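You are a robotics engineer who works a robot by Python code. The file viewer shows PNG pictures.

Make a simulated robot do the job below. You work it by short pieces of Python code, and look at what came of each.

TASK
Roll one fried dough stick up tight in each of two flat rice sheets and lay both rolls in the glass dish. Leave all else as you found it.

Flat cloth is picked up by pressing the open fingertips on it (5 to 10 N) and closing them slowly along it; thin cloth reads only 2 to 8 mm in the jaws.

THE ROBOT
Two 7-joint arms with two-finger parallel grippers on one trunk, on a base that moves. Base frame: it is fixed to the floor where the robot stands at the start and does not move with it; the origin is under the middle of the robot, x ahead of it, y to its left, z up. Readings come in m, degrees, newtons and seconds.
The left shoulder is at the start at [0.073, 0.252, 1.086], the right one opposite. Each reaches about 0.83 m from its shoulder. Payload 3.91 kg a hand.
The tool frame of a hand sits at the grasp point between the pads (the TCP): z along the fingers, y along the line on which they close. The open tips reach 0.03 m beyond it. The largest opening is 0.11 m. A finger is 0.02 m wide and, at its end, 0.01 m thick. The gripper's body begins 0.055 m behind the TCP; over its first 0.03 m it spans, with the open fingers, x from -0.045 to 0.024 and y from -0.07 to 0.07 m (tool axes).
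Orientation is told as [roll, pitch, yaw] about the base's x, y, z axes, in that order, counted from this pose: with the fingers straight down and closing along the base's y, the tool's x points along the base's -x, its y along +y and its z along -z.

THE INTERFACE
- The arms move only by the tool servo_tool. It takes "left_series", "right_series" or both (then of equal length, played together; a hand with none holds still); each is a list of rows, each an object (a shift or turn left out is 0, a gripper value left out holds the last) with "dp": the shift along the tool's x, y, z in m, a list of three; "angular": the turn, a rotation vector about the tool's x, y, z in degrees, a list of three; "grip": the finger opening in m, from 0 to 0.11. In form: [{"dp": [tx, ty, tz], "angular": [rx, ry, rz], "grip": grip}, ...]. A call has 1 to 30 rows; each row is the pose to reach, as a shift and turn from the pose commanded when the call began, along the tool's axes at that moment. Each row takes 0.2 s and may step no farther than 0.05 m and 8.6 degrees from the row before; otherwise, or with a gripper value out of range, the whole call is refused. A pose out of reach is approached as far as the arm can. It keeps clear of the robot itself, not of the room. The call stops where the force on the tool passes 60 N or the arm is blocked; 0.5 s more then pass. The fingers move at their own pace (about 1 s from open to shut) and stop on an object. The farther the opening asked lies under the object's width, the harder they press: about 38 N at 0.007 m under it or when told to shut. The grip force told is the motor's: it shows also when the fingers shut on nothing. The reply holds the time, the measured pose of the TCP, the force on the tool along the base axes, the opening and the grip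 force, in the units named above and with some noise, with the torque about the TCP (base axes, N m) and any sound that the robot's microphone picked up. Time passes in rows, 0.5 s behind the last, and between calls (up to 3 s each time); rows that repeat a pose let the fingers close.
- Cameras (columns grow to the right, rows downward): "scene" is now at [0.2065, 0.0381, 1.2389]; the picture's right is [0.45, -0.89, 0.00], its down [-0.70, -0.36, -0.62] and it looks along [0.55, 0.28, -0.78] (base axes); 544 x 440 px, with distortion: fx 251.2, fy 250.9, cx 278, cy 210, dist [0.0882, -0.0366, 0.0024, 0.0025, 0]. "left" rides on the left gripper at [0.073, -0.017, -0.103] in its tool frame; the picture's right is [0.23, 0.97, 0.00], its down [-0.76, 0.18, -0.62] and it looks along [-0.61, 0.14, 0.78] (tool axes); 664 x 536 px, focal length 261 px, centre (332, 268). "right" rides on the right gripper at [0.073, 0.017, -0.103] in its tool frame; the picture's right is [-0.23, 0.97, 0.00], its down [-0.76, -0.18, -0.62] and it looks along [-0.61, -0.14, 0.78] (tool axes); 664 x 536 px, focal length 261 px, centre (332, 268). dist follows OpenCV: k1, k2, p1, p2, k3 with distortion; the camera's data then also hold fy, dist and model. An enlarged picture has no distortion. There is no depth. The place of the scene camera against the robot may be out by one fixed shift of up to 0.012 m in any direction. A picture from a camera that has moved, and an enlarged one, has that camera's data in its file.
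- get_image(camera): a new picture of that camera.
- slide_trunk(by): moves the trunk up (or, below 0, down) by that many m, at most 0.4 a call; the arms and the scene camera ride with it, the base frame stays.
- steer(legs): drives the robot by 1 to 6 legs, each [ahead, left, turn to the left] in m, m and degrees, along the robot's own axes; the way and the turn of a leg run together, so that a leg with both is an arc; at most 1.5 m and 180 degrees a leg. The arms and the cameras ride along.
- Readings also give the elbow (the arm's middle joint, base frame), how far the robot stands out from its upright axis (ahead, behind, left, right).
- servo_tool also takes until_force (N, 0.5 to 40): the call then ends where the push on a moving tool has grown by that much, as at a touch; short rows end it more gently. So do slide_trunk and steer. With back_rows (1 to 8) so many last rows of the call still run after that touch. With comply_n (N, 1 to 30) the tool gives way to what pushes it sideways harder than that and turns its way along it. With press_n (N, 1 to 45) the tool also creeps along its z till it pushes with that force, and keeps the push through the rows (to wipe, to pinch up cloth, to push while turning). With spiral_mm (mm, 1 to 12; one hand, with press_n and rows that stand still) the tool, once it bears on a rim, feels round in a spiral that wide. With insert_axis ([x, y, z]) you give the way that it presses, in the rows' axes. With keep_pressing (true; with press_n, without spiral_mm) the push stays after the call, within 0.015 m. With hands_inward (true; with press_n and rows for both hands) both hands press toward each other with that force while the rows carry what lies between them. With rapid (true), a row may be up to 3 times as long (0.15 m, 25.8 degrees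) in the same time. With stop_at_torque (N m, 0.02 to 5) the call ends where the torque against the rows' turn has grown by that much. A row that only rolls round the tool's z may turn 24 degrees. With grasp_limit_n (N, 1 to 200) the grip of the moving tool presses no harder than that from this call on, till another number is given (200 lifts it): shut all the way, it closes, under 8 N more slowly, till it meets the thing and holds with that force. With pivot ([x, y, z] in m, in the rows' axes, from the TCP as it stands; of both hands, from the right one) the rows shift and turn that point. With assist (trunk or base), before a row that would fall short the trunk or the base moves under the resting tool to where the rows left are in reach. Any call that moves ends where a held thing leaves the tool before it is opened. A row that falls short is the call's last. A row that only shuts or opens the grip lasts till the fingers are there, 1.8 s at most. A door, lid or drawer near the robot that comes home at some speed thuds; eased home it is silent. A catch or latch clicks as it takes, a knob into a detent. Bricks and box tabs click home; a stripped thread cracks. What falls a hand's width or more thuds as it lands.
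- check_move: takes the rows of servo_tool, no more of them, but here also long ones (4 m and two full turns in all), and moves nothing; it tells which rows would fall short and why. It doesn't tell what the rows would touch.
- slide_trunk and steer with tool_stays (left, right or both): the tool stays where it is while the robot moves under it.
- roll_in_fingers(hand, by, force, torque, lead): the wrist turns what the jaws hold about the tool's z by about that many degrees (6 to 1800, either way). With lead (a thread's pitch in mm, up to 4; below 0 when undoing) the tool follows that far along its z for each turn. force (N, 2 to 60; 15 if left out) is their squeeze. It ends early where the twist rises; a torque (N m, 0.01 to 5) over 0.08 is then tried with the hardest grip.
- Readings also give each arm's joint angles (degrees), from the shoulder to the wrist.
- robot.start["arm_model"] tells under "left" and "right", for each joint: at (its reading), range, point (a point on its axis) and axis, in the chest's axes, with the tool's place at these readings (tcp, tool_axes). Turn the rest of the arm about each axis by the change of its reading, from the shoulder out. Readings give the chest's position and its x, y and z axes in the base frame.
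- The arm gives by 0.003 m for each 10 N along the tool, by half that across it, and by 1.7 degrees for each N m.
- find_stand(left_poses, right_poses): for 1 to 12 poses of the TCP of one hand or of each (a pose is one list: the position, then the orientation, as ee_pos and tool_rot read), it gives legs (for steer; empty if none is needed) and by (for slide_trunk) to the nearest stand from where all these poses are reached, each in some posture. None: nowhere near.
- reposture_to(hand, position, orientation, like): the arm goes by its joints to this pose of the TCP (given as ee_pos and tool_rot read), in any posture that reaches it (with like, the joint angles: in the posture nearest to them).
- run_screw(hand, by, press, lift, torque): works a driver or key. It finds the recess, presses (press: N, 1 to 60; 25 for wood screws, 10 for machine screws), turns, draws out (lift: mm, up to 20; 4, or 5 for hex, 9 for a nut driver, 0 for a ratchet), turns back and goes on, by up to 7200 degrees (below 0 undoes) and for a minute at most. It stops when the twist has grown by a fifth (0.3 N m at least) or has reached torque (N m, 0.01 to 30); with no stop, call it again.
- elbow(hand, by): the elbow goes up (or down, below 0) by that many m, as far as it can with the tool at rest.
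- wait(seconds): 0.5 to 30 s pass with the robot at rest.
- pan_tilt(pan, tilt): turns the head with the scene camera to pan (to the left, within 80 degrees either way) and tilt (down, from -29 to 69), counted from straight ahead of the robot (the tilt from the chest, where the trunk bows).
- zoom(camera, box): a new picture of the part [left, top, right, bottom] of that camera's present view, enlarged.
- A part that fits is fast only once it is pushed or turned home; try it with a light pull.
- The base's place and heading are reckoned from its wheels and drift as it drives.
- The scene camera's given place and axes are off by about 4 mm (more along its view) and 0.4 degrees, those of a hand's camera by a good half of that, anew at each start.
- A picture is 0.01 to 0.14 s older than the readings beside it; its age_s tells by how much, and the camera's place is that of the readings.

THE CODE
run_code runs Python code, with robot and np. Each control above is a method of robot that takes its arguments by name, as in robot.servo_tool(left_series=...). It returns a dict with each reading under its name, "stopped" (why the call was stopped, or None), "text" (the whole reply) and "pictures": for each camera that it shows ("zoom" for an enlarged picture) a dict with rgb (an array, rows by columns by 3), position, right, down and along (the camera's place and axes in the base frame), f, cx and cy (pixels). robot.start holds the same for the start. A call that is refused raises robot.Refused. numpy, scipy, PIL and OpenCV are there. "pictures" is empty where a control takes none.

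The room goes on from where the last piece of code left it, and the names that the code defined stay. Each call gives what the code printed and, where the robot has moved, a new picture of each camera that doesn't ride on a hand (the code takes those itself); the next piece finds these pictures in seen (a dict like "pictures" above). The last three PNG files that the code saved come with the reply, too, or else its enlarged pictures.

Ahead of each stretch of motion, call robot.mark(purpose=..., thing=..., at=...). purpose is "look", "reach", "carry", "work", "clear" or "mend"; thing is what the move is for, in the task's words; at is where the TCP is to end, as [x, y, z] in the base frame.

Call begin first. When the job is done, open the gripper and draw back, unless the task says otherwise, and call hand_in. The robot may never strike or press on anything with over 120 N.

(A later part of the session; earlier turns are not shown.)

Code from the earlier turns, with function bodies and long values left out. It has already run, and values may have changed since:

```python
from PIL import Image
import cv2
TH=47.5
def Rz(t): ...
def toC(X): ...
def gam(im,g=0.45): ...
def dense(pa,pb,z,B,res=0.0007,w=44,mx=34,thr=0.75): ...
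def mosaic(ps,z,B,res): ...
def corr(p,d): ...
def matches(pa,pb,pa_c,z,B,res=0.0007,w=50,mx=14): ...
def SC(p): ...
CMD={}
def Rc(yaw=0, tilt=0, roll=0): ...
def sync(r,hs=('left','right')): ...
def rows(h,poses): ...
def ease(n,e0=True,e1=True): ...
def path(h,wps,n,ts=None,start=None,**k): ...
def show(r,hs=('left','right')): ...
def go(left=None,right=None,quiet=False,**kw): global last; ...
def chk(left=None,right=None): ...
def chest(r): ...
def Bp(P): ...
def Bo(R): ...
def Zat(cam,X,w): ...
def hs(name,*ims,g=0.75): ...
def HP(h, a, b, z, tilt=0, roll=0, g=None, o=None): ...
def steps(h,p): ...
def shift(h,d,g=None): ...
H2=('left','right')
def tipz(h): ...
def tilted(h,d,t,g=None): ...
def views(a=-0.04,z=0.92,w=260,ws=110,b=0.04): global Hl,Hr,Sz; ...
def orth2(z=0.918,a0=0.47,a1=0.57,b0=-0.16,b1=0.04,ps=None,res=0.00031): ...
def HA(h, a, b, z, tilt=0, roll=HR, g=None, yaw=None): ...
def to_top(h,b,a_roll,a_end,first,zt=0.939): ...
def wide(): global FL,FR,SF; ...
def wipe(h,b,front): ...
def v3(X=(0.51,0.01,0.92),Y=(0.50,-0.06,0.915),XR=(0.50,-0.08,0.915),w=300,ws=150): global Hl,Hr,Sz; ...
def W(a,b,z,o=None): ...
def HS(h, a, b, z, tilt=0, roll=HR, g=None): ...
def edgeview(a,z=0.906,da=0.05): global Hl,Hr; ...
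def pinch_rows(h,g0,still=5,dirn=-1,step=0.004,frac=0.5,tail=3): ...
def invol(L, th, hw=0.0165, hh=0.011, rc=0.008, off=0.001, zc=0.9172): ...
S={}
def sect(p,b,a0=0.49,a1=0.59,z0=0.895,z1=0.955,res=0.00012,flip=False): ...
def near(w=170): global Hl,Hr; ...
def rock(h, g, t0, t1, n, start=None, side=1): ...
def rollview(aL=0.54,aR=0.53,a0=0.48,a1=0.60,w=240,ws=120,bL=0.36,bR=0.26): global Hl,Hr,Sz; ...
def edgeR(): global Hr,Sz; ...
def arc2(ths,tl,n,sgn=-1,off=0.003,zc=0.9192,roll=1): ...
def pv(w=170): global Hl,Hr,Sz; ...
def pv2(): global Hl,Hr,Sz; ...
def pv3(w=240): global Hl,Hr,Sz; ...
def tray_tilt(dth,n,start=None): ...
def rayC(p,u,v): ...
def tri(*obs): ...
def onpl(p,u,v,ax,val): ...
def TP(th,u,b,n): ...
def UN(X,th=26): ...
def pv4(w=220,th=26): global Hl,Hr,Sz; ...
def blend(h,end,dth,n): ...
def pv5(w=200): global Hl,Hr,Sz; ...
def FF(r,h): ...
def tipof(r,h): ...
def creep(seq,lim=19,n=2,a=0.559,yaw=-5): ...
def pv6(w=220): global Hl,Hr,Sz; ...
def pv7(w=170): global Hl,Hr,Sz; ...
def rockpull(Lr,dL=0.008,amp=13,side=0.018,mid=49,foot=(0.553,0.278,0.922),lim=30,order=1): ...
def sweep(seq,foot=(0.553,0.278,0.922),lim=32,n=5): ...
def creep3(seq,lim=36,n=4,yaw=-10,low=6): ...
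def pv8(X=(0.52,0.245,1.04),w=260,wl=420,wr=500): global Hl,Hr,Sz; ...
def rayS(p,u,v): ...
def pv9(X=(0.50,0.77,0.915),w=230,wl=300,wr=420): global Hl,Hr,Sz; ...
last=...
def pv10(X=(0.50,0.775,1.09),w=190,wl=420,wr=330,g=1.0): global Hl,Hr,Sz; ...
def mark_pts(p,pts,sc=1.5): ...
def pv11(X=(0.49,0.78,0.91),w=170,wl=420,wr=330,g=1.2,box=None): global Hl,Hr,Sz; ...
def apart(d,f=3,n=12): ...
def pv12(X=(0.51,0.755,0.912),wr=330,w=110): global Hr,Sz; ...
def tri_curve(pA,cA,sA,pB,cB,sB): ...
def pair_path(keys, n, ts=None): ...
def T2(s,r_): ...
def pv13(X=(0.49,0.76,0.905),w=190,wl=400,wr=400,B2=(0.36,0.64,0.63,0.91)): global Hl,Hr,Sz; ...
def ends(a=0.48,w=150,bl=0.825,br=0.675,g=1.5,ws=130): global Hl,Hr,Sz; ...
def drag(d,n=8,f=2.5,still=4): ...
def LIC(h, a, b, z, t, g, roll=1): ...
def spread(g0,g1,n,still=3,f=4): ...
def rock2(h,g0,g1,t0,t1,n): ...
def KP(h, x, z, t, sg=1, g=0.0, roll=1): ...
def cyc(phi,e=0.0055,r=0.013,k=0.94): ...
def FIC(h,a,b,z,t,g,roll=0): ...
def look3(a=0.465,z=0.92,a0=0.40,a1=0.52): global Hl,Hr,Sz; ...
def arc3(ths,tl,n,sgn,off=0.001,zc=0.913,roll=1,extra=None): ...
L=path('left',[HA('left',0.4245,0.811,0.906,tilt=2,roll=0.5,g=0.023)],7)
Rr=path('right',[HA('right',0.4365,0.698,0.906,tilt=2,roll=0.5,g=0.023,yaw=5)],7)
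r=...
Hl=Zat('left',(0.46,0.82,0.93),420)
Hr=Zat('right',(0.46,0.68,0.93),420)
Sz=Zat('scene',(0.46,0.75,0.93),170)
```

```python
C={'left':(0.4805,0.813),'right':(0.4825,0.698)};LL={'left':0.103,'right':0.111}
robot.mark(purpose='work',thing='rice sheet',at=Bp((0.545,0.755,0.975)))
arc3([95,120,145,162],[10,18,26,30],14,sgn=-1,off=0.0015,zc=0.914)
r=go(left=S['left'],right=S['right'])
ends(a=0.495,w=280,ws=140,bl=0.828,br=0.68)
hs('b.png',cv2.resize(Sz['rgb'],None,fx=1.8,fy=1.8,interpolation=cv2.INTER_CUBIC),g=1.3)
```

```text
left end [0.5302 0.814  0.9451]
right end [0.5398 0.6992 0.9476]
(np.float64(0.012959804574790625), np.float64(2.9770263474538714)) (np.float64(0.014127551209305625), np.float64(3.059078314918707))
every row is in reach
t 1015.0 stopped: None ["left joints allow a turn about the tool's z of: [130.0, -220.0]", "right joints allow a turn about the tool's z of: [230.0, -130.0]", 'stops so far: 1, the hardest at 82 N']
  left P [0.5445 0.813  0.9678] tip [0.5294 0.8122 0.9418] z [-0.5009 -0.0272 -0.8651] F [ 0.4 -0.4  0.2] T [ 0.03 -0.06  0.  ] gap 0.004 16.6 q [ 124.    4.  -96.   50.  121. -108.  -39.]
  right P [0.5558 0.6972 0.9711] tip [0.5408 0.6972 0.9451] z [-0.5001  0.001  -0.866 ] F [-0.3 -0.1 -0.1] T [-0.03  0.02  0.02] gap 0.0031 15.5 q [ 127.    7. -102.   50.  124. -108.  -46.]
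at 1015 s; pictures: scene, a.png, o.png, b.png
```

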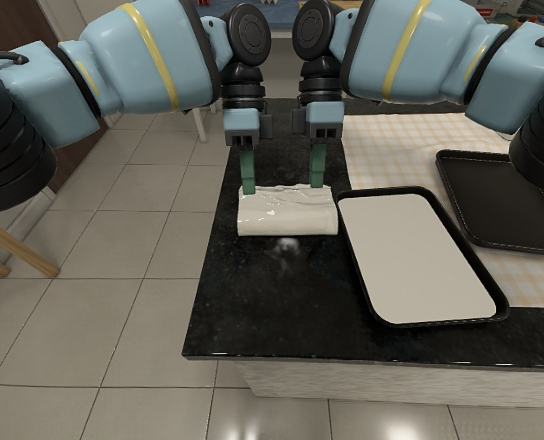

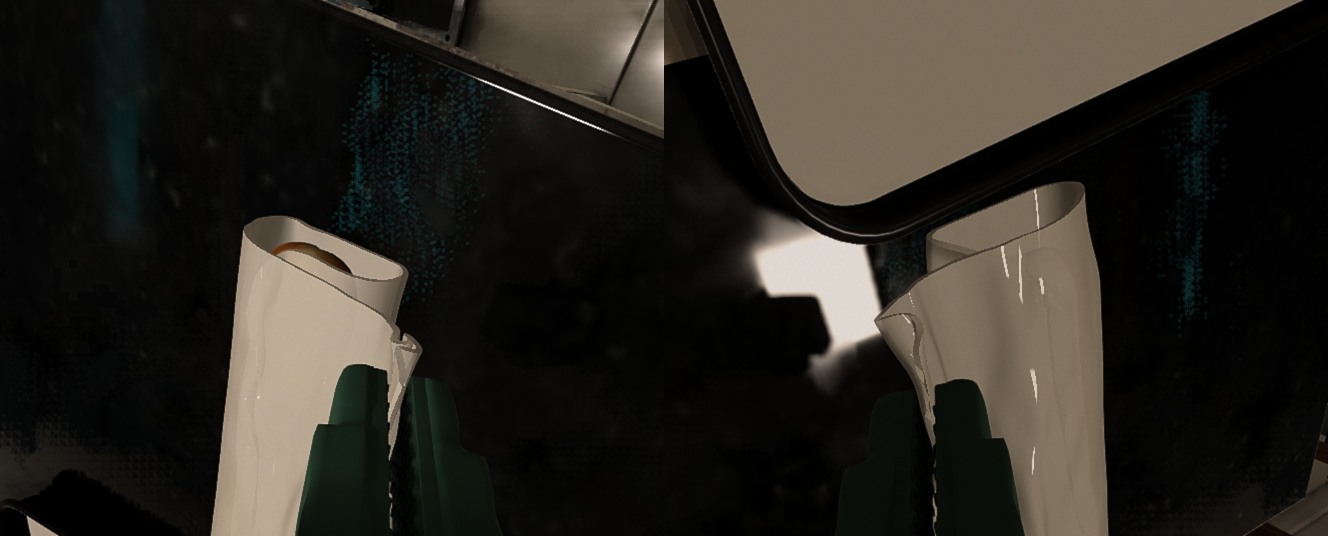

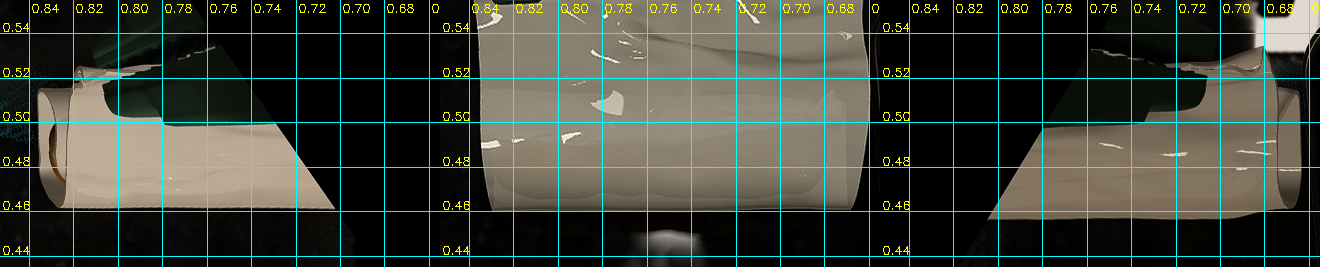

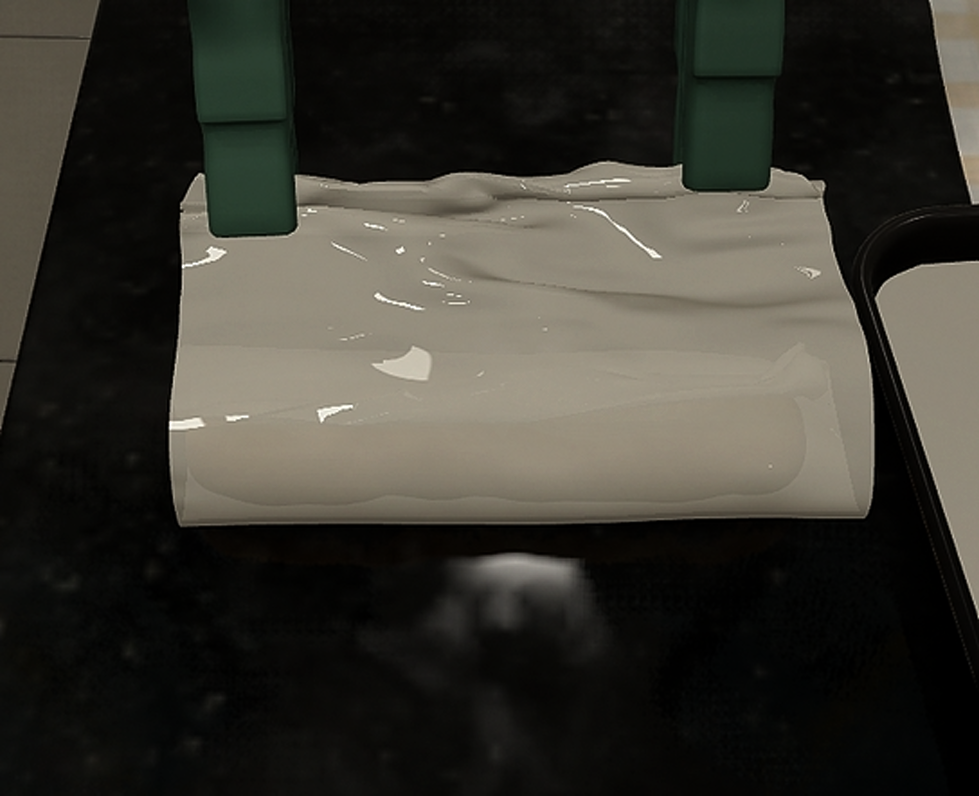

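```python
L=path('left',[shift('left',(0.015,0.001,0.003))],6);Rr=path('right',[shift('right',(0.013,0.002,0.002))],6)
chk(left=L,right=Rr);r=go(left=L,right=Rr)
ends(a=0.50,w=280,ws=140,bl=0.828,br=0.68)
```

```text
every row is in reach
t 1016.5 stopped: None ["left joints allow a turn about the tool's z of: [130.0, -230.0]", "right joints allow a turn about the tool's z of: [230.0, -120.0]", 'stops so far: 1, the hardest at 82 N']
  left P [0.5589 0.815  0.9692] tip [0.544  0.8142 0.9432] z [-0.4979 -0.0262 -0.8668] F [1.  0.5 0.9] T [ 0.01 -0.02  0.01] gap 0.004 16.6 q [ 124.    1.  -96.   43.  120. -110.  -43.]
  right P [0.5668 0.6997 0.9741] tip [0.5518 0.6997 0.9481] z [-0.5001  0.001  -0.866 ] F [ 0.1 -0.   0. ] T [ 0.01 -0.    0.02] gap 0.0031 15.6 q [ 126.    4. -102.   43.  122. -111.  -50.]
at 1016 s; pictures: scene, a.png, o.png
```

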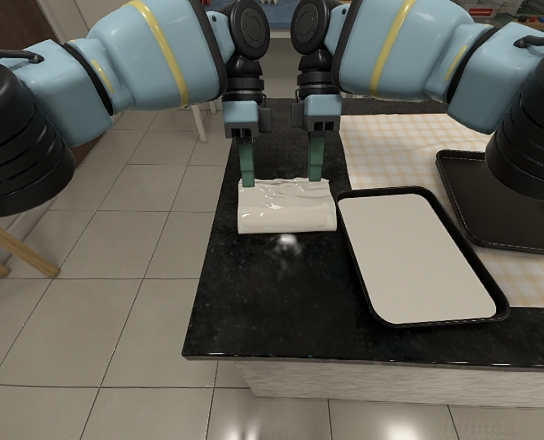

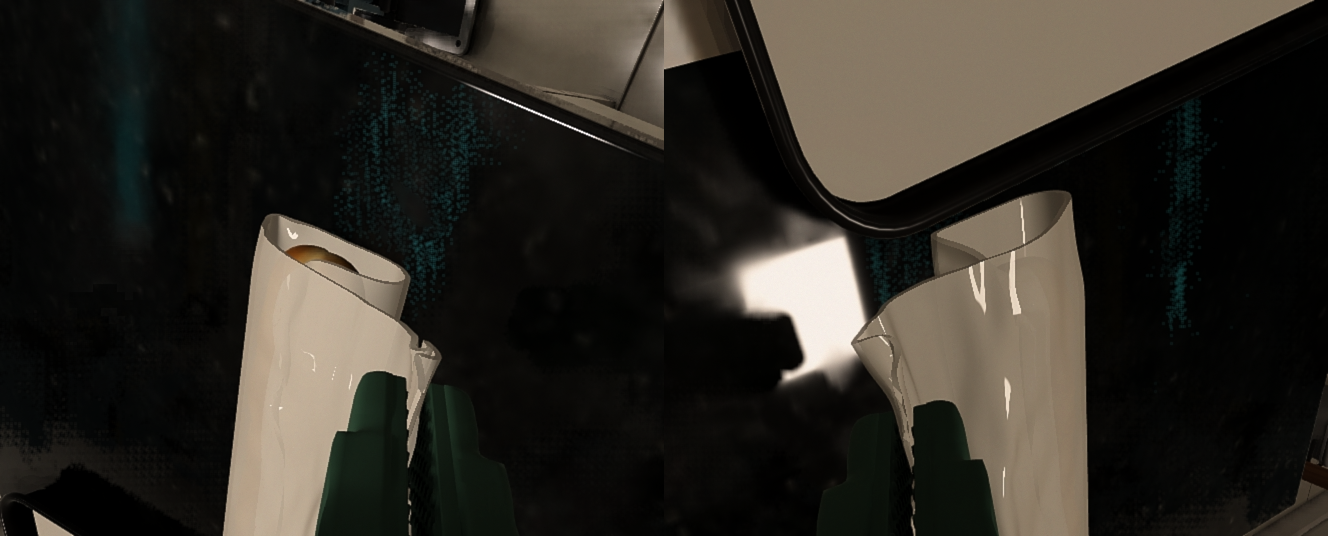

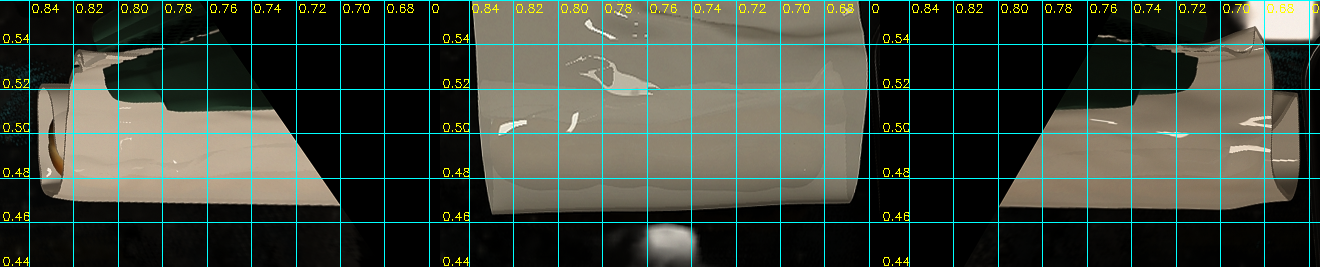

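```python
L=path('left',[HA('left',0.544,0.815,0.927,tilt=32,roll=1),HA('left',0.538,0.815,0.913,tilt=34,roll=1)],9)
Rr=path('right',[HA('right',0.552,0.701,0.929,tilt=32,roll=1),HA('right',0.546,0.701,0.913,tilt=34,roll=1)],9)
chk(left=L,right=Rr);r=go(left=L,right=Rr,until_force=4)
ends(a=0.505,w=260,ws=140,bl=0.828,br=0.68)
hs('b.png',cv2.resize(Sz['rgb'],None,fx=1.8,fy=1.8,interpolation=cv2.INTER_CUBIC),g=1.3)
```

```text
every row is in reach
t 1018.8 stopped: None ["left joints allow a turn about the tool's z of: [120.0, -230.0]", "right joints allow a turn about the tool's z of: [230.0, -120.0]", 'stops so far: 1, the hardest at 82 N']
  left P [0.5538 0.8155 0.9351] tip [0.537  0.8147 0.9103] z [-0.5629 -0.0288 -0.826 ] F [-0.4 -0.8 -0.2] T [ 0.03 -0.02  0.01] gap 0.004 16.2 q [ 121.   -2. -100.   38.  123. -110.  -46.]
  right P [0.5628 0.7002 0.9347] tip [0.546  0.7003 0.9099] z [-0.5608  0.0027 -0.8279] F [ 0.2 -0.1  0.8] T [-0.   -0.01 -0.04] gap 0.0031 14.6 q [ 122.    1. -104.   38.  123. -111.  -53.]
at 1019 s; pictures: scene, a.png, o.png, b.png
```

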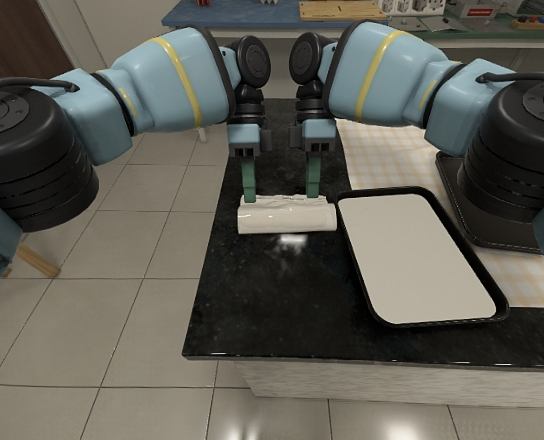

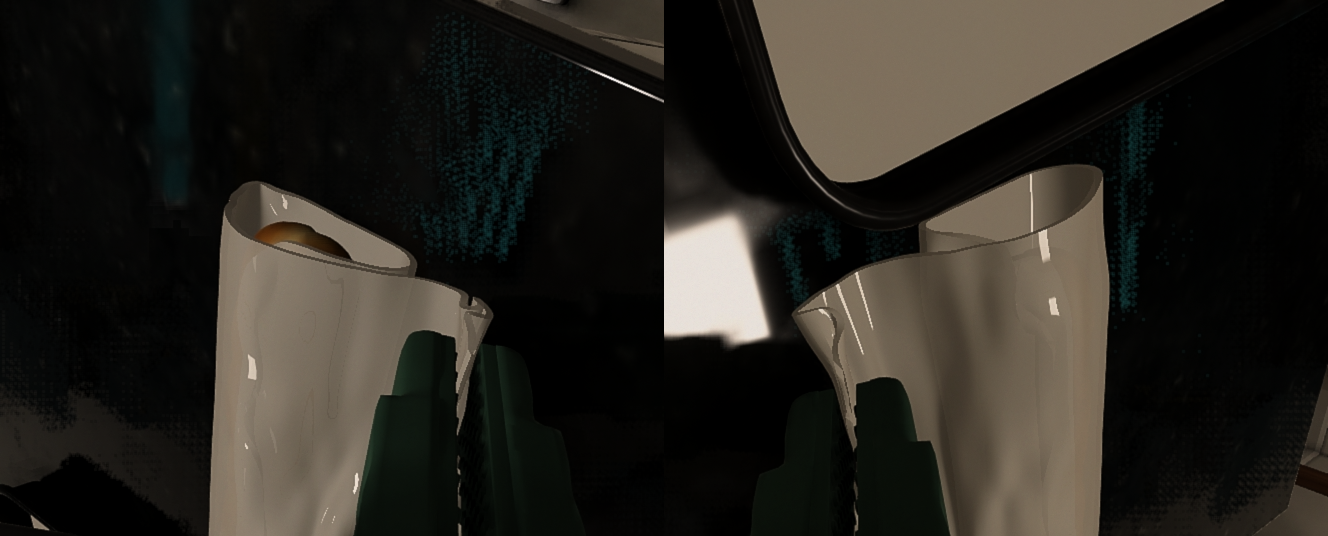

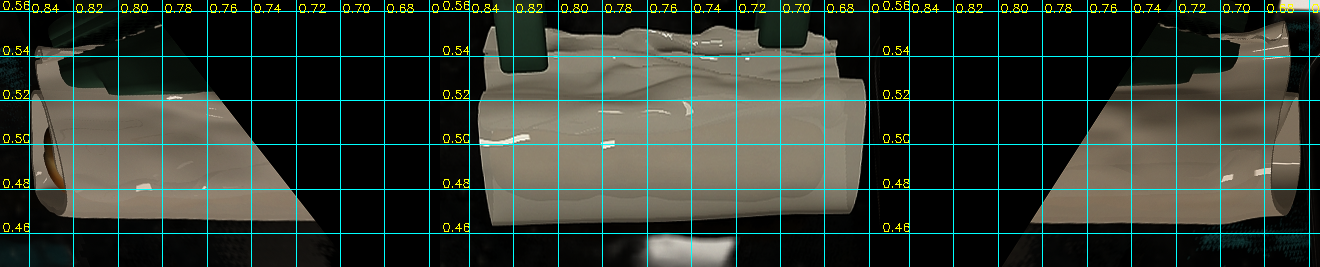

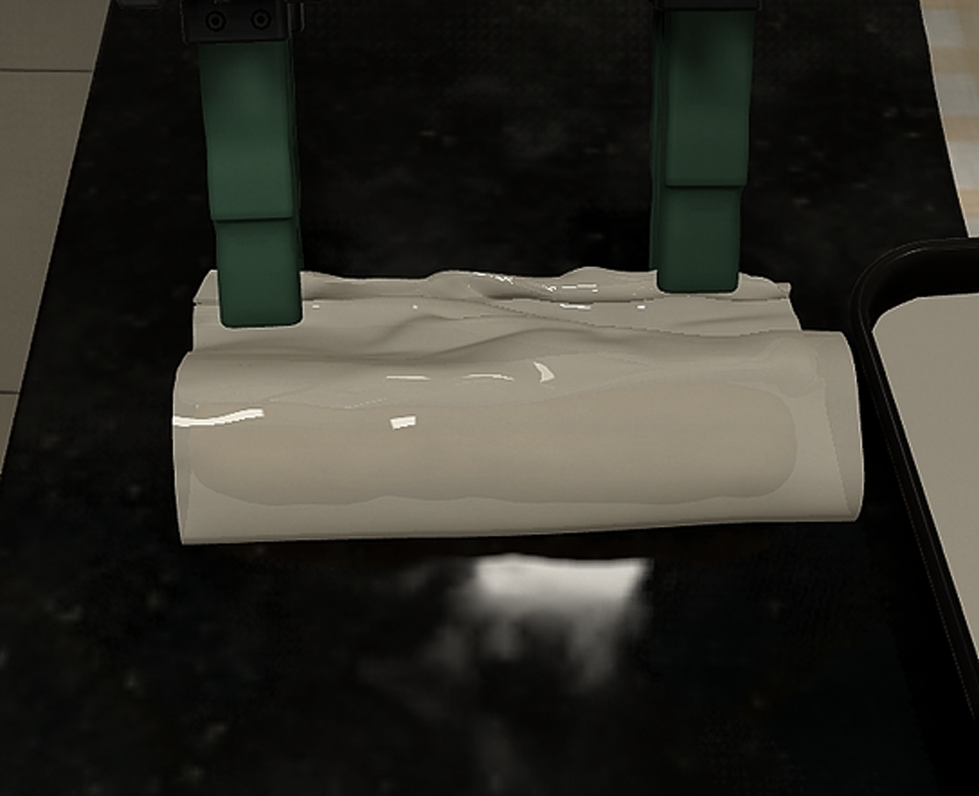

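```python
print(CMD['left'][0],CMD['right'][0])
Hl=Zat('left',(0.50,0.835,0.915),170);Hr=Zat('right',(0.50,0.668,0.915),170)
hs('a.png',Hl,Hr,g=1.4)
def side(p,b,a0=0.45,a1=0.57,z0=0.895,z1=0.95,res=0.0002,g=1.4):
    A,Z=np.meshgrid(np.arange(a0,a1,res),np.arange(z1,z0,-res))
    X=np.stack([A.ravel(),np.full(A.size,b),Z.ravel()],1)@Rz(TH).T
    d=X-np.array(p['position']);zz=d@np.array(p['along'])
    u=(p['cx']+p['f']*(d@np.array(p['right']))/zz).reshape(A.shape).astype(np.float32);v=(p['cy']+p['f']*(d@np.array(p['down']))/zz).reshape(A.shape).astype(np.float32)
    im=gam(cv2.remap(p['rgb'],u,v,cv2.INTER_LINEAR),g).copy()
    for a in np.arange(np.ceil(a0*100)/100,a1,0.01):
        x=int((a-a0)/res);cv2.line(im,(x,0),(x,im.shape[0]),(0,160,160),1);cv2.putText(im,'%.2f'%a,(x+2,10),0,0.35,(255,255,0),1)
    for z in np.arange(np.ceil(z0*100)/100,z1,0.01):
        y=int((z1-z)/res);cv2.line(im,(0,y),(im.shape[1],y),(0,160,160),1);cv2.putText(im,'%.2f'%z,(2,y-2),0,0.35,(255,255,0),1)
    return im
Image.fromarray(np.hstack([side(Hl,0.834),side(Hr,0.668)])).save('o.png')
print(toC(Hl['position']),toC(Hr['position']))
```

```text
[0.5548 0.8159 0.9379] [0.5628 0.7008 0.9379]
[0.5958 0.8913 1.0271] [0.6097 0.6264 1.0284]
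at 1019 s; pictures: a.png, o.png
```

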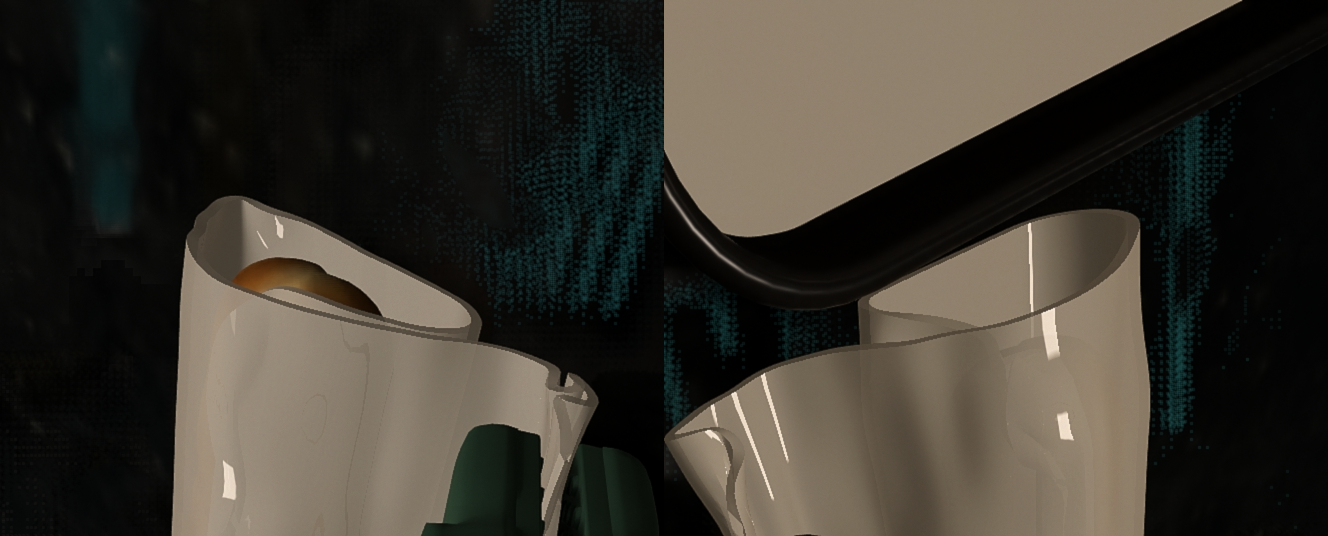

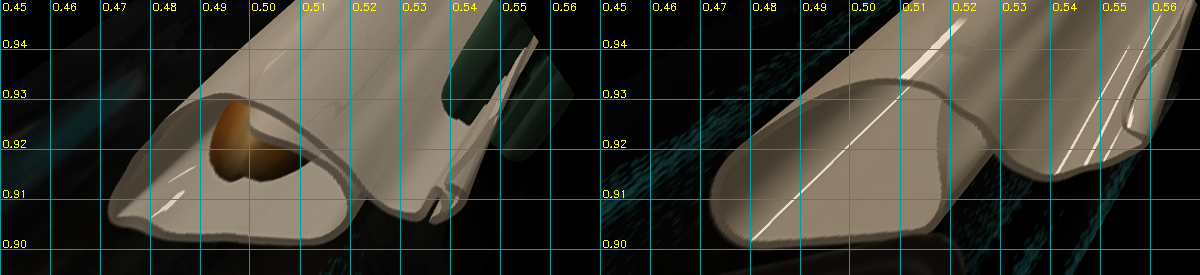

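```python
def reach(h,a,b,z,t,roll=0,yaw=0):
    p=HA(h,a,b,z,tilt=t,roll=roll,yaw=yaw)
    r=robot.check_move(**{h+'_series':rows(h,[p])})
    return r['text'].split('\n')[0][:110]
for h,b in (('right',0.52),('right',0.60),('right',0.719)):
    for a in (0.745,0.80):
        for t in (0,-10,-20,-30,-40):
            s=reach(h,a,b,0.915,t)
            if s.startswith('every'): print(h,b,a,'ok from tilt',t);break
        else: print(h,b,a,s)
print(last['text'])
```

```text
right 0.52 0.745 ok from tilt -10
right 0.52 0.8 ok from tilt -30
right 0.6 0.745 ok from tilt -10
right 0.6 0.8 ok from tilt -30
right 0.719 0.745 ok from tilt -20
right 0.719 0.8 ok from tilt -40
time: 1018.8
left_ee_pos: [-0.2271, 0.9593, 0.9351]
left_tool_rot: [-34.3, -0.7, -40.6]
left_wrist_force: [0.3, -0.8, -0.2]
left_ft_torque: [0.03, 0.01, 0.01]
left_finger_gap: 0.004
left_grip_force: 16.2
left_joint angles: [120.7, -1.5, -100.3, 37.6, 122.6, -110.4, -46.4]
left_elbow: [-0.4563, 0.9644, 1.1108]
right_ee_pos: [-0.136, 0.888, 0.9347]
right_tool_rot: [34.1, -1.0, 138.7]
right_wrist_force: [0.2, 0.1, 0.8]
right_ft_torque: [0.01, -0.01, -0.04]
right_finger_gap: 0.0031
right_grip_force: 14.6
right_joint angles: [121.9, 1.3, -103.7, 37.9, 123.4, -111.4, -52.9]
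right_elbow: [-0.1265, 0.6654, 1.1207]
left joints allow a turn about the tool's z of: [120.0, -230.0]
right joints allow a turn about the tool's z of: [230.0, -120.0]
trunk travel left (down, up): [-0.372, 0.142]
robot x, y, heading: [-0.5667, 0.5235, 47.5]
stands out: [0.732, 0.3, 0.308, 0.313]
chest position: [-0.5348, 0.5629, 1.1187]
chest axes: [[0.5904, 0.6445, -0.4858], [-0.7374, 0.6755, 0.0], [0.3281, 0.3582, 0.8741]]
head pan, tilt: [0.0, 50.0]
stops so far: 1, the hardest at 82 N
at 1019 s; pictures: scene
```

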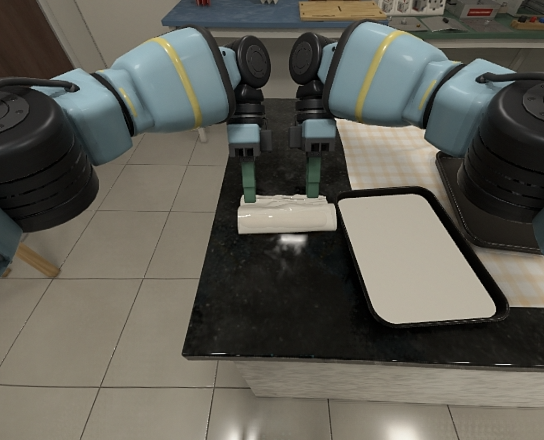

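```python
for h,b,a,t in (('right',0.52,0.795,-10),('right',0.719,0.795,-12),('right',0.719,0.76,-12)):
    p=HA(h,a,b,0.915,tilt=t,roll=0,yaw=0)
    print(robot.check_move(**{h+'_series':rows(h,[p])})['text'][:700]);print()
print(robot.start['text'][:3000] if 'text' in robot.start else robot.start.keys())
```

```text
right hand would fall short: row 1 (row 1: the arm is stretched; short by 0.182 m and 27.0 degrees; no clear posture reaches the last pose from here; it does with the base 0.1 m ahead and 0.0 to the left; with assist the robot looks for a place from which the rows are in reach)

right hand would fall short: row 1 (row 1: the arm is stretched; short by 0.179 m and 36.0 degrees; no clear posture reaches the last pose from here; it does with the base 0.2 m ahead and 0.0 to the left; with assist the robot looks for a place from which the rows are in reach)

right hand would fall short: row 1 (row 1: the arm is stretched; short by 0.126 m and 30.0 degrees; no clear posture reaches the last pose from here; it does with the base 0.1 m ahead and 0.0 to the left; it does with the tool turned by [22.0, -20.0, 0.0] degrees about the base axes; with assist the robot looks for a place from which the rows are in reach)

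time: 0.0
left_ee_pos: [0.3956, 0.1733, 1.0959]
left_tool_rot: [-0.1, -0.1, 0.0]
left_wrist_force: [0.3, 0.4, -0.2]
left_ft_torque: [-0.01, -0.01, -0.03]
left_finger_gap: 0.1099
left_grip_force: 0.0
left_joint angles: [144.4, 42.8, -80.4, 116.6, 117.8, -104.2, 78.9]
left_elbow: [0.3141, 0.4568, 1.1972]
right_ee_pos: [0.4002, -0.2524, 1.0961]
right_tool_rot: [0.0, -0.1, -0.1]
right_wrist_force: [-0.1, -0.6, -0.5]
right_ft_torque: [0.01, 0.0, 0.02]
right_finger_gap: 0.1102
right_grip_force: 0.0
right_joint angles: [9.3, 135.0, 43.1, 117.8, 132.3, -81.6, 50.0]
right_elbow: [0.1861, -0.4741, 1.3094]
trunk travel left (down, up): [-0.35, 0.164]
robot x, y, heading: [0.0018, 0.0005, 0.1]
stands out: [0.452, 0.306, 0.524, 0.552]
chest position: [0.0566, 0.0002, 1.0958]
chest axes: [[0.8595, 0.0, -0.5112], [0.0, 1.0, 0.0], [0.5112, 0.0, 0.8595]]
head pan, tilt: [27.0, 51.5]
at 1019 s; pictures: scene
```

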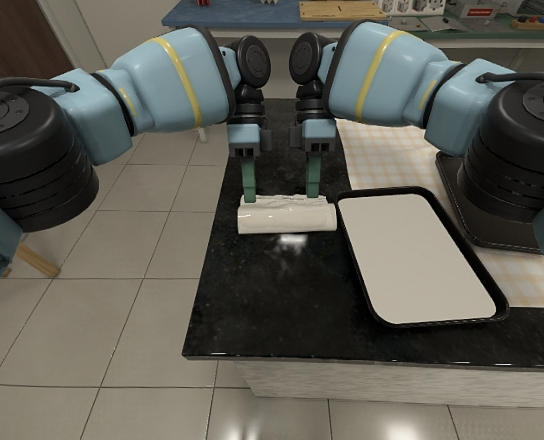

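```python
robot.mark(purpose='clear',thing='rice sheet',at=Bp((0.497,0.755,0.985)))
YAW=1.0
for h,b,b2 in (('left',0.815,0.808),('right',0.701,0.700)):
    P,R,_=CMD[h];y=R[:,1]*np.sign(R[0,1])
    p1=(P-0.001*y+np.array([0,0,0.003]),R,0.0115)
    S[h]=[(P+np.array([0,0,0.0015]),R,0.009),p1,p1]+path(h,[(p1[0]-0.024*R[:,2],R,0.013),HA(h,0.535,b,0.955,tilt=18,roll=2,g=0.04),HA(h,0.498,b2,0.955,tilt=0,roll=2,g=0.068)],16,start=p1)
print(steps('left',S['left']),steps('right',S['right']));chk(left=S['left'],right=S['right'])
r=go(left=S['left'],right=S['right'])
Hl=Zat('left',(0.50,0.83,0.915),200);Hr=Zat('right',(0.50,0.672,0.915),200)
hs('a.png',Hl,Hr,g=1.4)
Image.fromarray(np.hstack([side(Hl,0.834),side(Hr,0.668)])).save('o.png')
Sz=Zat('scene',(0.5,0.75,0.915),140)
r=robot.pan_tilt(pan=0,tilt=69);last=r
Pd=robot.get_image(camera='scene')['pictures']['scene'];hs('b.png',cv2.resize(Pd['rgb'],None,fx=1.6,fy=1.6),g=0.7)
```

```text
(np.float64(0.009944263909629259), np.float64(4.475973122465744)) (np.float64(0.009912091223635119), np.float64(4.477424419915875))
every row is in reach
t 1023.2 stopped: None ["left joints allow a turn about the tool's z of: [160.0, -210.0]", "right joints allow a turn about the tool's z of: [220.0, -150.0]", 'stops so far: 1, the hardest at 82 N']
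  left P [0.499  0.8095 0.9819] tip [0.4989 0.8085 0.9519] z [-0.003  -0.0332 -0.9994] F [ 0.2 -0.4  0.6] T [ 0.01 -0.03  0.01] gap 0.0683 0.0 q [ 136.   18. -100.   94.  106.  -82.  -15.]
  right P [0.4998 0.697  0.982 ] tip [0.4997 0.698  0.952 ] z [-0.006   0.033  -0.9994] F [ 0.1 -0.  -0.3] T [-0.02 -0.03 -0.02] gap 0.0674 0.1 q [ 142.   24. -108.   98.  110.  -77.  -22.]
at 1024 s; pictures: scene, a.png, o.png, b.png
```

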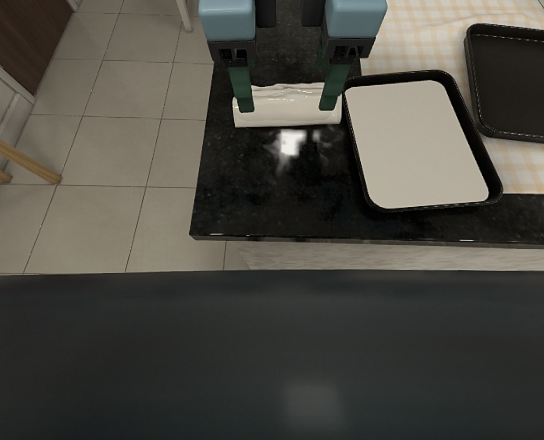

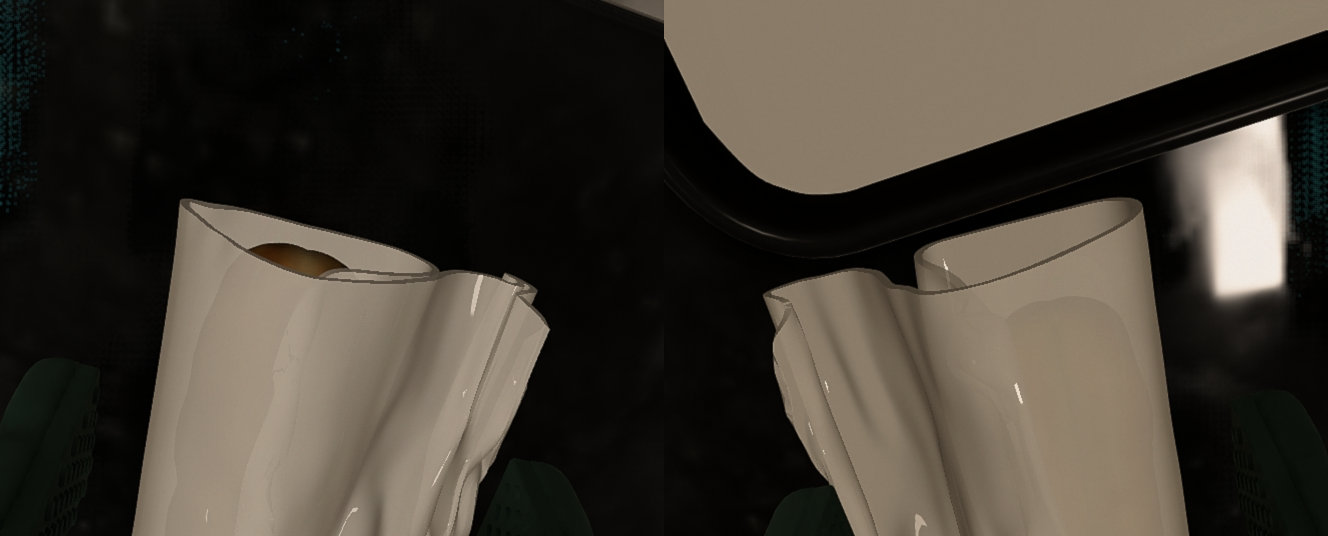

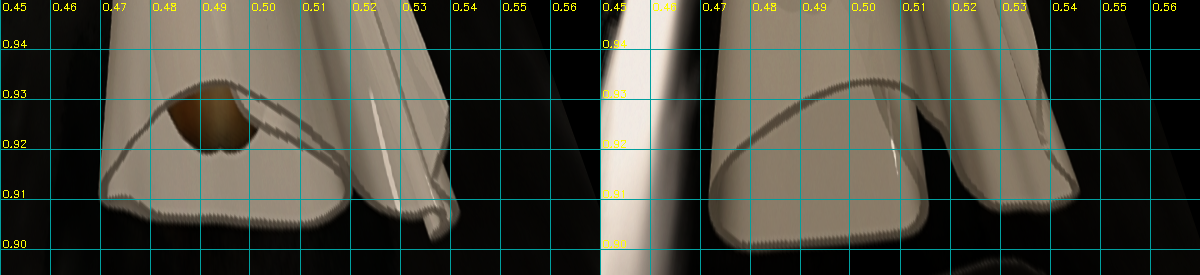

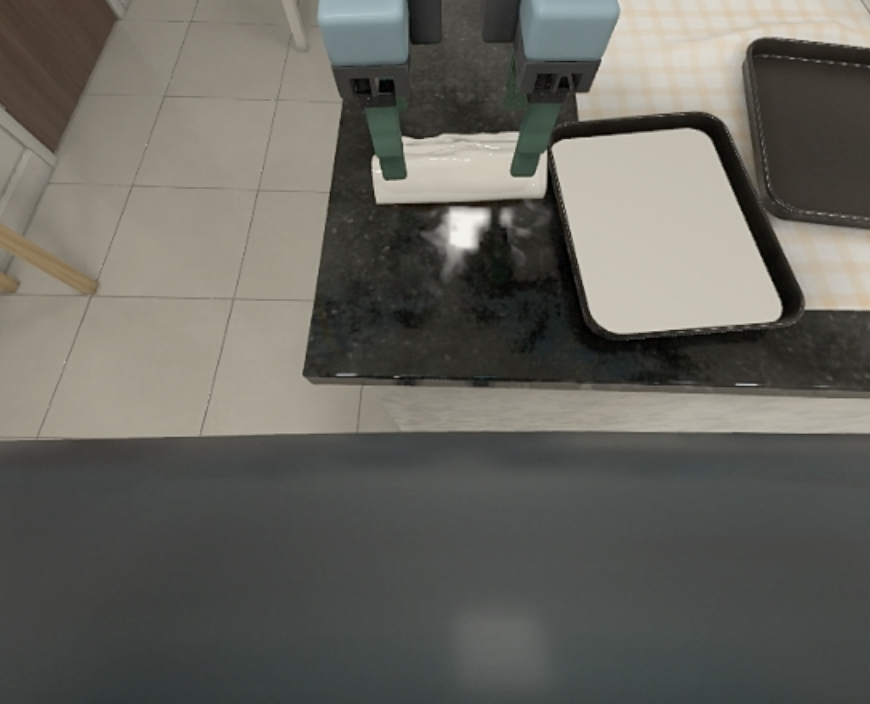

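```python
r=robot.pan_tilt(pan=0,tilt=50);last=r
Ps=robot.get_image(camera='scene')['pictures']['scene']
print('cam',toC(Ps['position']))
for v in (358,366,398,405,439):
    print(v,[np.round(onpl(Ps,330,v,2,z)[:2],3) for z in (0,0.3,0.6,0.86,0.9)])
Z=robot.zoom(camera='scene',box=[150,320,400,440])['pictures']['zoom'];hs('b.png',Z,g=0.8)
```

```text
cam [0.2126 0.7752 1.2647]
358 [array([0.425, 0.546]), array([0.374, 0.601]), array([0.324, 0.655]), array([0.28 , 0.702]), array([0.274, 0.709])]
366 [array([0.394, 0.55 ]), array([0.351, 0.604]), array([0.308, 0.657]), array([0.271, 0.703]), array([0.265, 0.71 ])]
398 [array([0.284, 0.565]), array([0.267, 0.615]), array([0.25 , 0.665]), array([0.235, 0.708]), array([0.233, 0.715])]
405 [array([0.261, 0.568]), array([0.25 , 0.617]), array([0.238, 0.666]), array([0.228, 0.709]), array([0.227, 0.715])]
439 [array([0.161, 0.581]), array([0.173, 0.627]), array([0.186, 0.673]), array([0.196, 0.713]), array([0.198, 0.719])]
at 1026 s; pictures: scene, b.png
```

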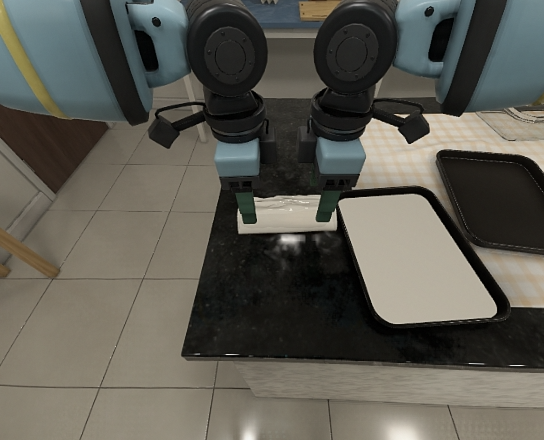

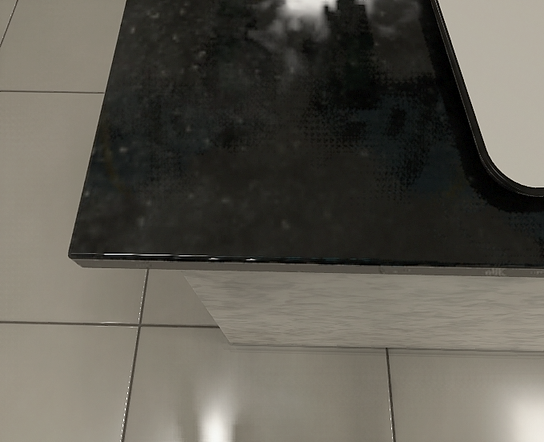

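```python
robot.mark(purpose='reach',thing='roll',at=Bp((0.491,0.754,0.938)))
YAW=0.5
eL=HA('left',0.4925,0.802,0.9085,tilt=-4,roll=4,g=0.056);eR=HA('right',0.4915,0.706,0.9085,tilt=-4,roll=4,g=0.055)
L=path('left',[HA('left',0.4935,0.803,0.932,tilt=-4,roll=4,g=0.058),eL],10);Rr=path('right',[HA('right',0.4925,0.705,0.932,tilt=-4,roll=4,g=0.057),eR],10)
chk(left=L,right=Rr);r=go(left=L,right=Rr,until_force=5)
for h in H2:
    P,R,_=CMD[h];S[h]=[(P,R,g) for g in (0.050,0.045,0.040,0.0,0.0,0.0)]
r=go(left=S['left'],right=S['right'],grasp_limit_n=9)
def prof(a=0.495,bl=0.834,br=0.668,z=0.915,w=220,z0=0.89,z1=0.955,da=0.06):
    global Hl,Hr
    Hl=Zat('left',(a,bl,z),w);Hr=Zat('right',(a,br,z),w);hs('a.png',Hl,Hr,g=1.4)
    Image.fromarray(np.hstack([side(Hl,bl,a-da,a+da,z0,z1),side(Hr,br,a-da,a+da,z0,z1)])).save('o.png')
prof()
```

```text
every row is in reach
t 1028.7 stopped: None ["left joints allow a turn about the tool's z of: [160.0, -210.0]", "right joints allow a turn about the tool's z of: [210.0, -150.0]", 'stops so far: 1, the hardest at 82 N']
  left P [0.4894 0.8044 0.9355] tip [0.4914 0.8024 0.9056] z [ 0.0667 -0.0657 -0.9956] F [-1.1  0.3 -0.4] T [0.01 0.01 0.02] gap 0.0563 0.1 q [ 132.   19. -103.  100.   98.  -75.  -10.]
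  right P [0.4905 0.7031 0.9357] tip [0.4925 0.7053 0.9058] z [ 0.0649  0.0726 -0.9952] F [ 0.2  0.4 -0.6] T [ 0.04 -0.01  0.01] gap 0.0566 0.1 q [ 139.   24. -112.  105.  102.  -68.  -15.]
t 1030.7 stopped: None ["left joints allow a turn about the tool's z of: [160.0, -210.0]", "right joints allow a turn about the tool's z of: [210.0, -150.0]", 'stops so far: 1, the hardest at 82 N']
  left P [0.489  0.8034 0.9358] tip [0.491  0.8015 0.9059] z [ 0.0667 -0.0657 -0.9956] F [-0.5  0.7  0.7] T [-0.04 -0.02  0.03] gap 0.039 9.9 q [ 132.   19. -103.  100.   98.  -75.  -10.]
  right P [0.491  0.7031 0.9356] tip [0.4929 0.7052 0.9057] z [ 0.0649  0.0709 -0.9954] F [0.3 0.1 0.1] T [ 0.02  0.01 -0.01] gap 0.0392 9.6 q [ 139.   24. -112.  105.  102.  -68.  -15.]
Traceback (most recent call last):
  File "code324", line 13, in <module>
    prof()
    ~~~~^^
  File "code324", line 11, in prof
    Hl=Zat('left',(a,bl,z),w);Hr=Zat('right',(a,br,z),w);hs('a.png',Hl,Hr,g=1.4)
  File "code23", line 7, in Zat
    z=Z(cam,[u-w/2,v-h/2,u+w/2,v+h/2])
TypeError: 'dict' object is not callable
at 1031 s; pictures: scene
```

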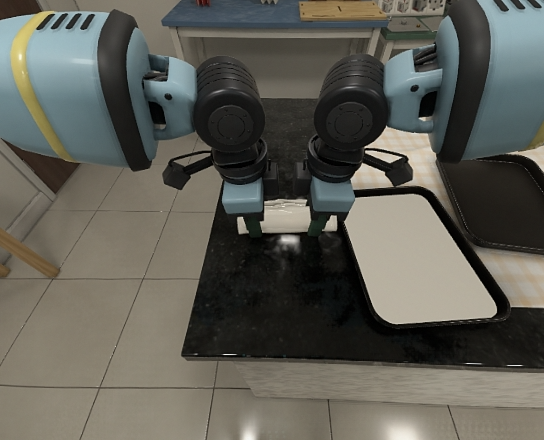

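```python
import linecache,re
found=[]
for k,v in list(linecache.cache.items()):
    if k.startswith('code') and len(v)>2:
        src=''.join(v[2])
        for m in re.finditer(r'^def Z\(.*?(?=^\S)',src+'\nx',re.S|re.M): found.append((int(k[4:]),m.group(0)))
found.sort(); print(found[-1] if found else None)
exec(found[-1][1])
prof()
```

```text
(14, "def Z(cam,box): return robot.zoom(camera=cam,box=[int(b) for b in box])['pictures']['zoom']\n")
at 1031 s; pictures: a.png, o.png
```

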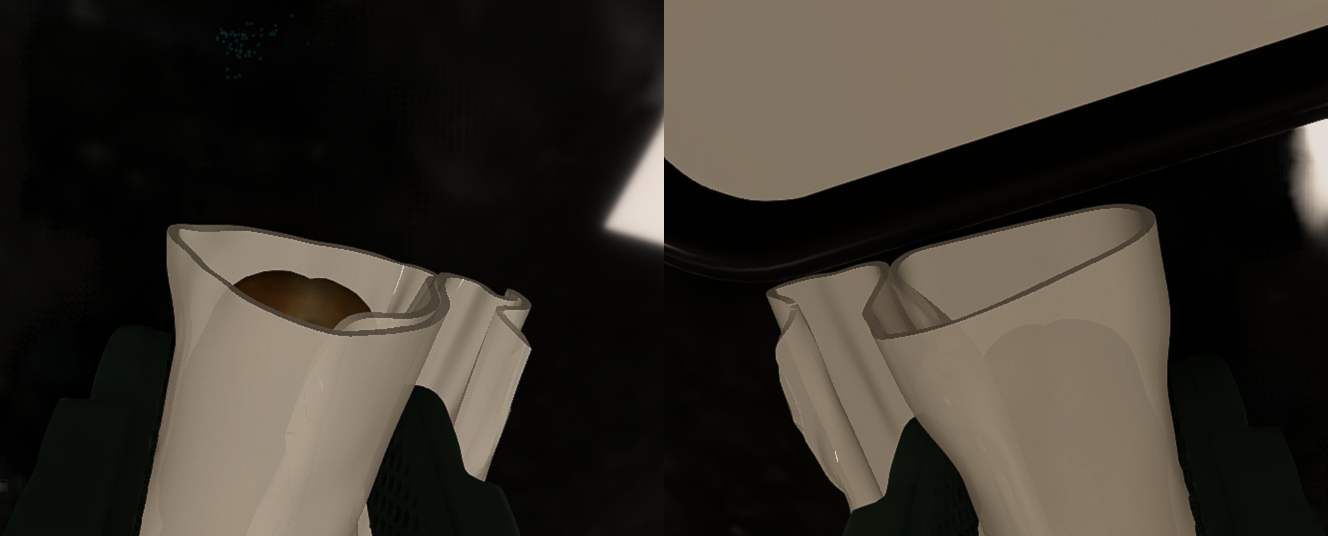

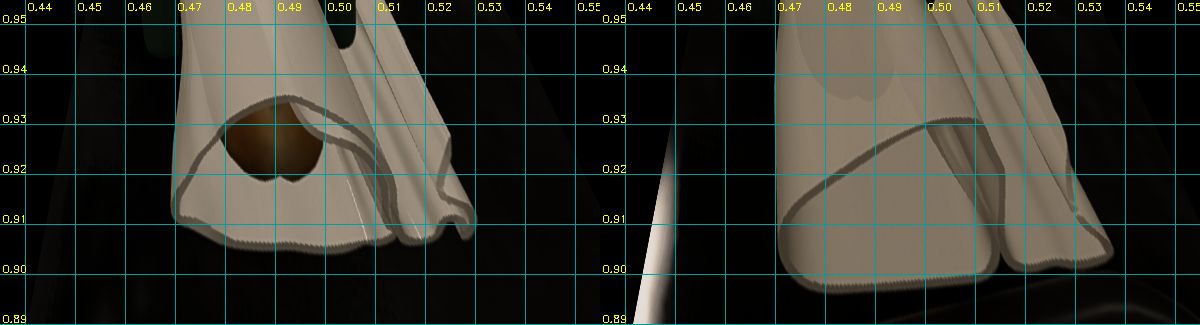

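```python
robot.mark(purpose='carry',thing='roll',at=Bp((0.50,0.772,1.035)))
for h in H2: S[h]=path(h,[shift(h,(0,0.001,0.02)),shift(h,(0.008,0.018,0.097))],12)
chk(left=S['left'],right=S['right']);r=go(left=S['left'],right=S['right'])
prof(a=0.50,bl=0.853,br=0.686,z=1.005,w=260,z0=0.96,z1=1.045)
Sz=Zat('scene',(0.5,0.772,1.0),200);hs('b.png',Sz,g=1.2)
```

```text
every row is in reach
t 1033.5 stopped: None ["left joints allow a turn about the tool's z of: [160.0, -210.0]", "right joints allow a turn about the tool's z of: [210.0, -150.0]", 'stops so far: 1, the hardest at 82 N']
  left P [0.4973 0.8217 1.0317] tip [0.4993 0.8196 1.0018] z [ 0.0665 -0.0694 -0.9954] F [-0.8 -1.7 -1. ] T [ 0.    0.04 -0.03] gap 0.039 9.0 q [139.  22. -96.  97. 106. -84. -15.]
  right P [0.4983 0.7208 1.0318] tip [0.5002 0.723  1.0019] z [ 0.065   0.0725 -0.9952] F [0.5 2.2 0.1] T [ 0.03 -0.04 -0.04] gap 0.0392 9.1 q [ 146.   22. -104.   98.  112.  -78.  -19.]
at 1034 s; pictures: scene, a.png, o.png, b.png
```

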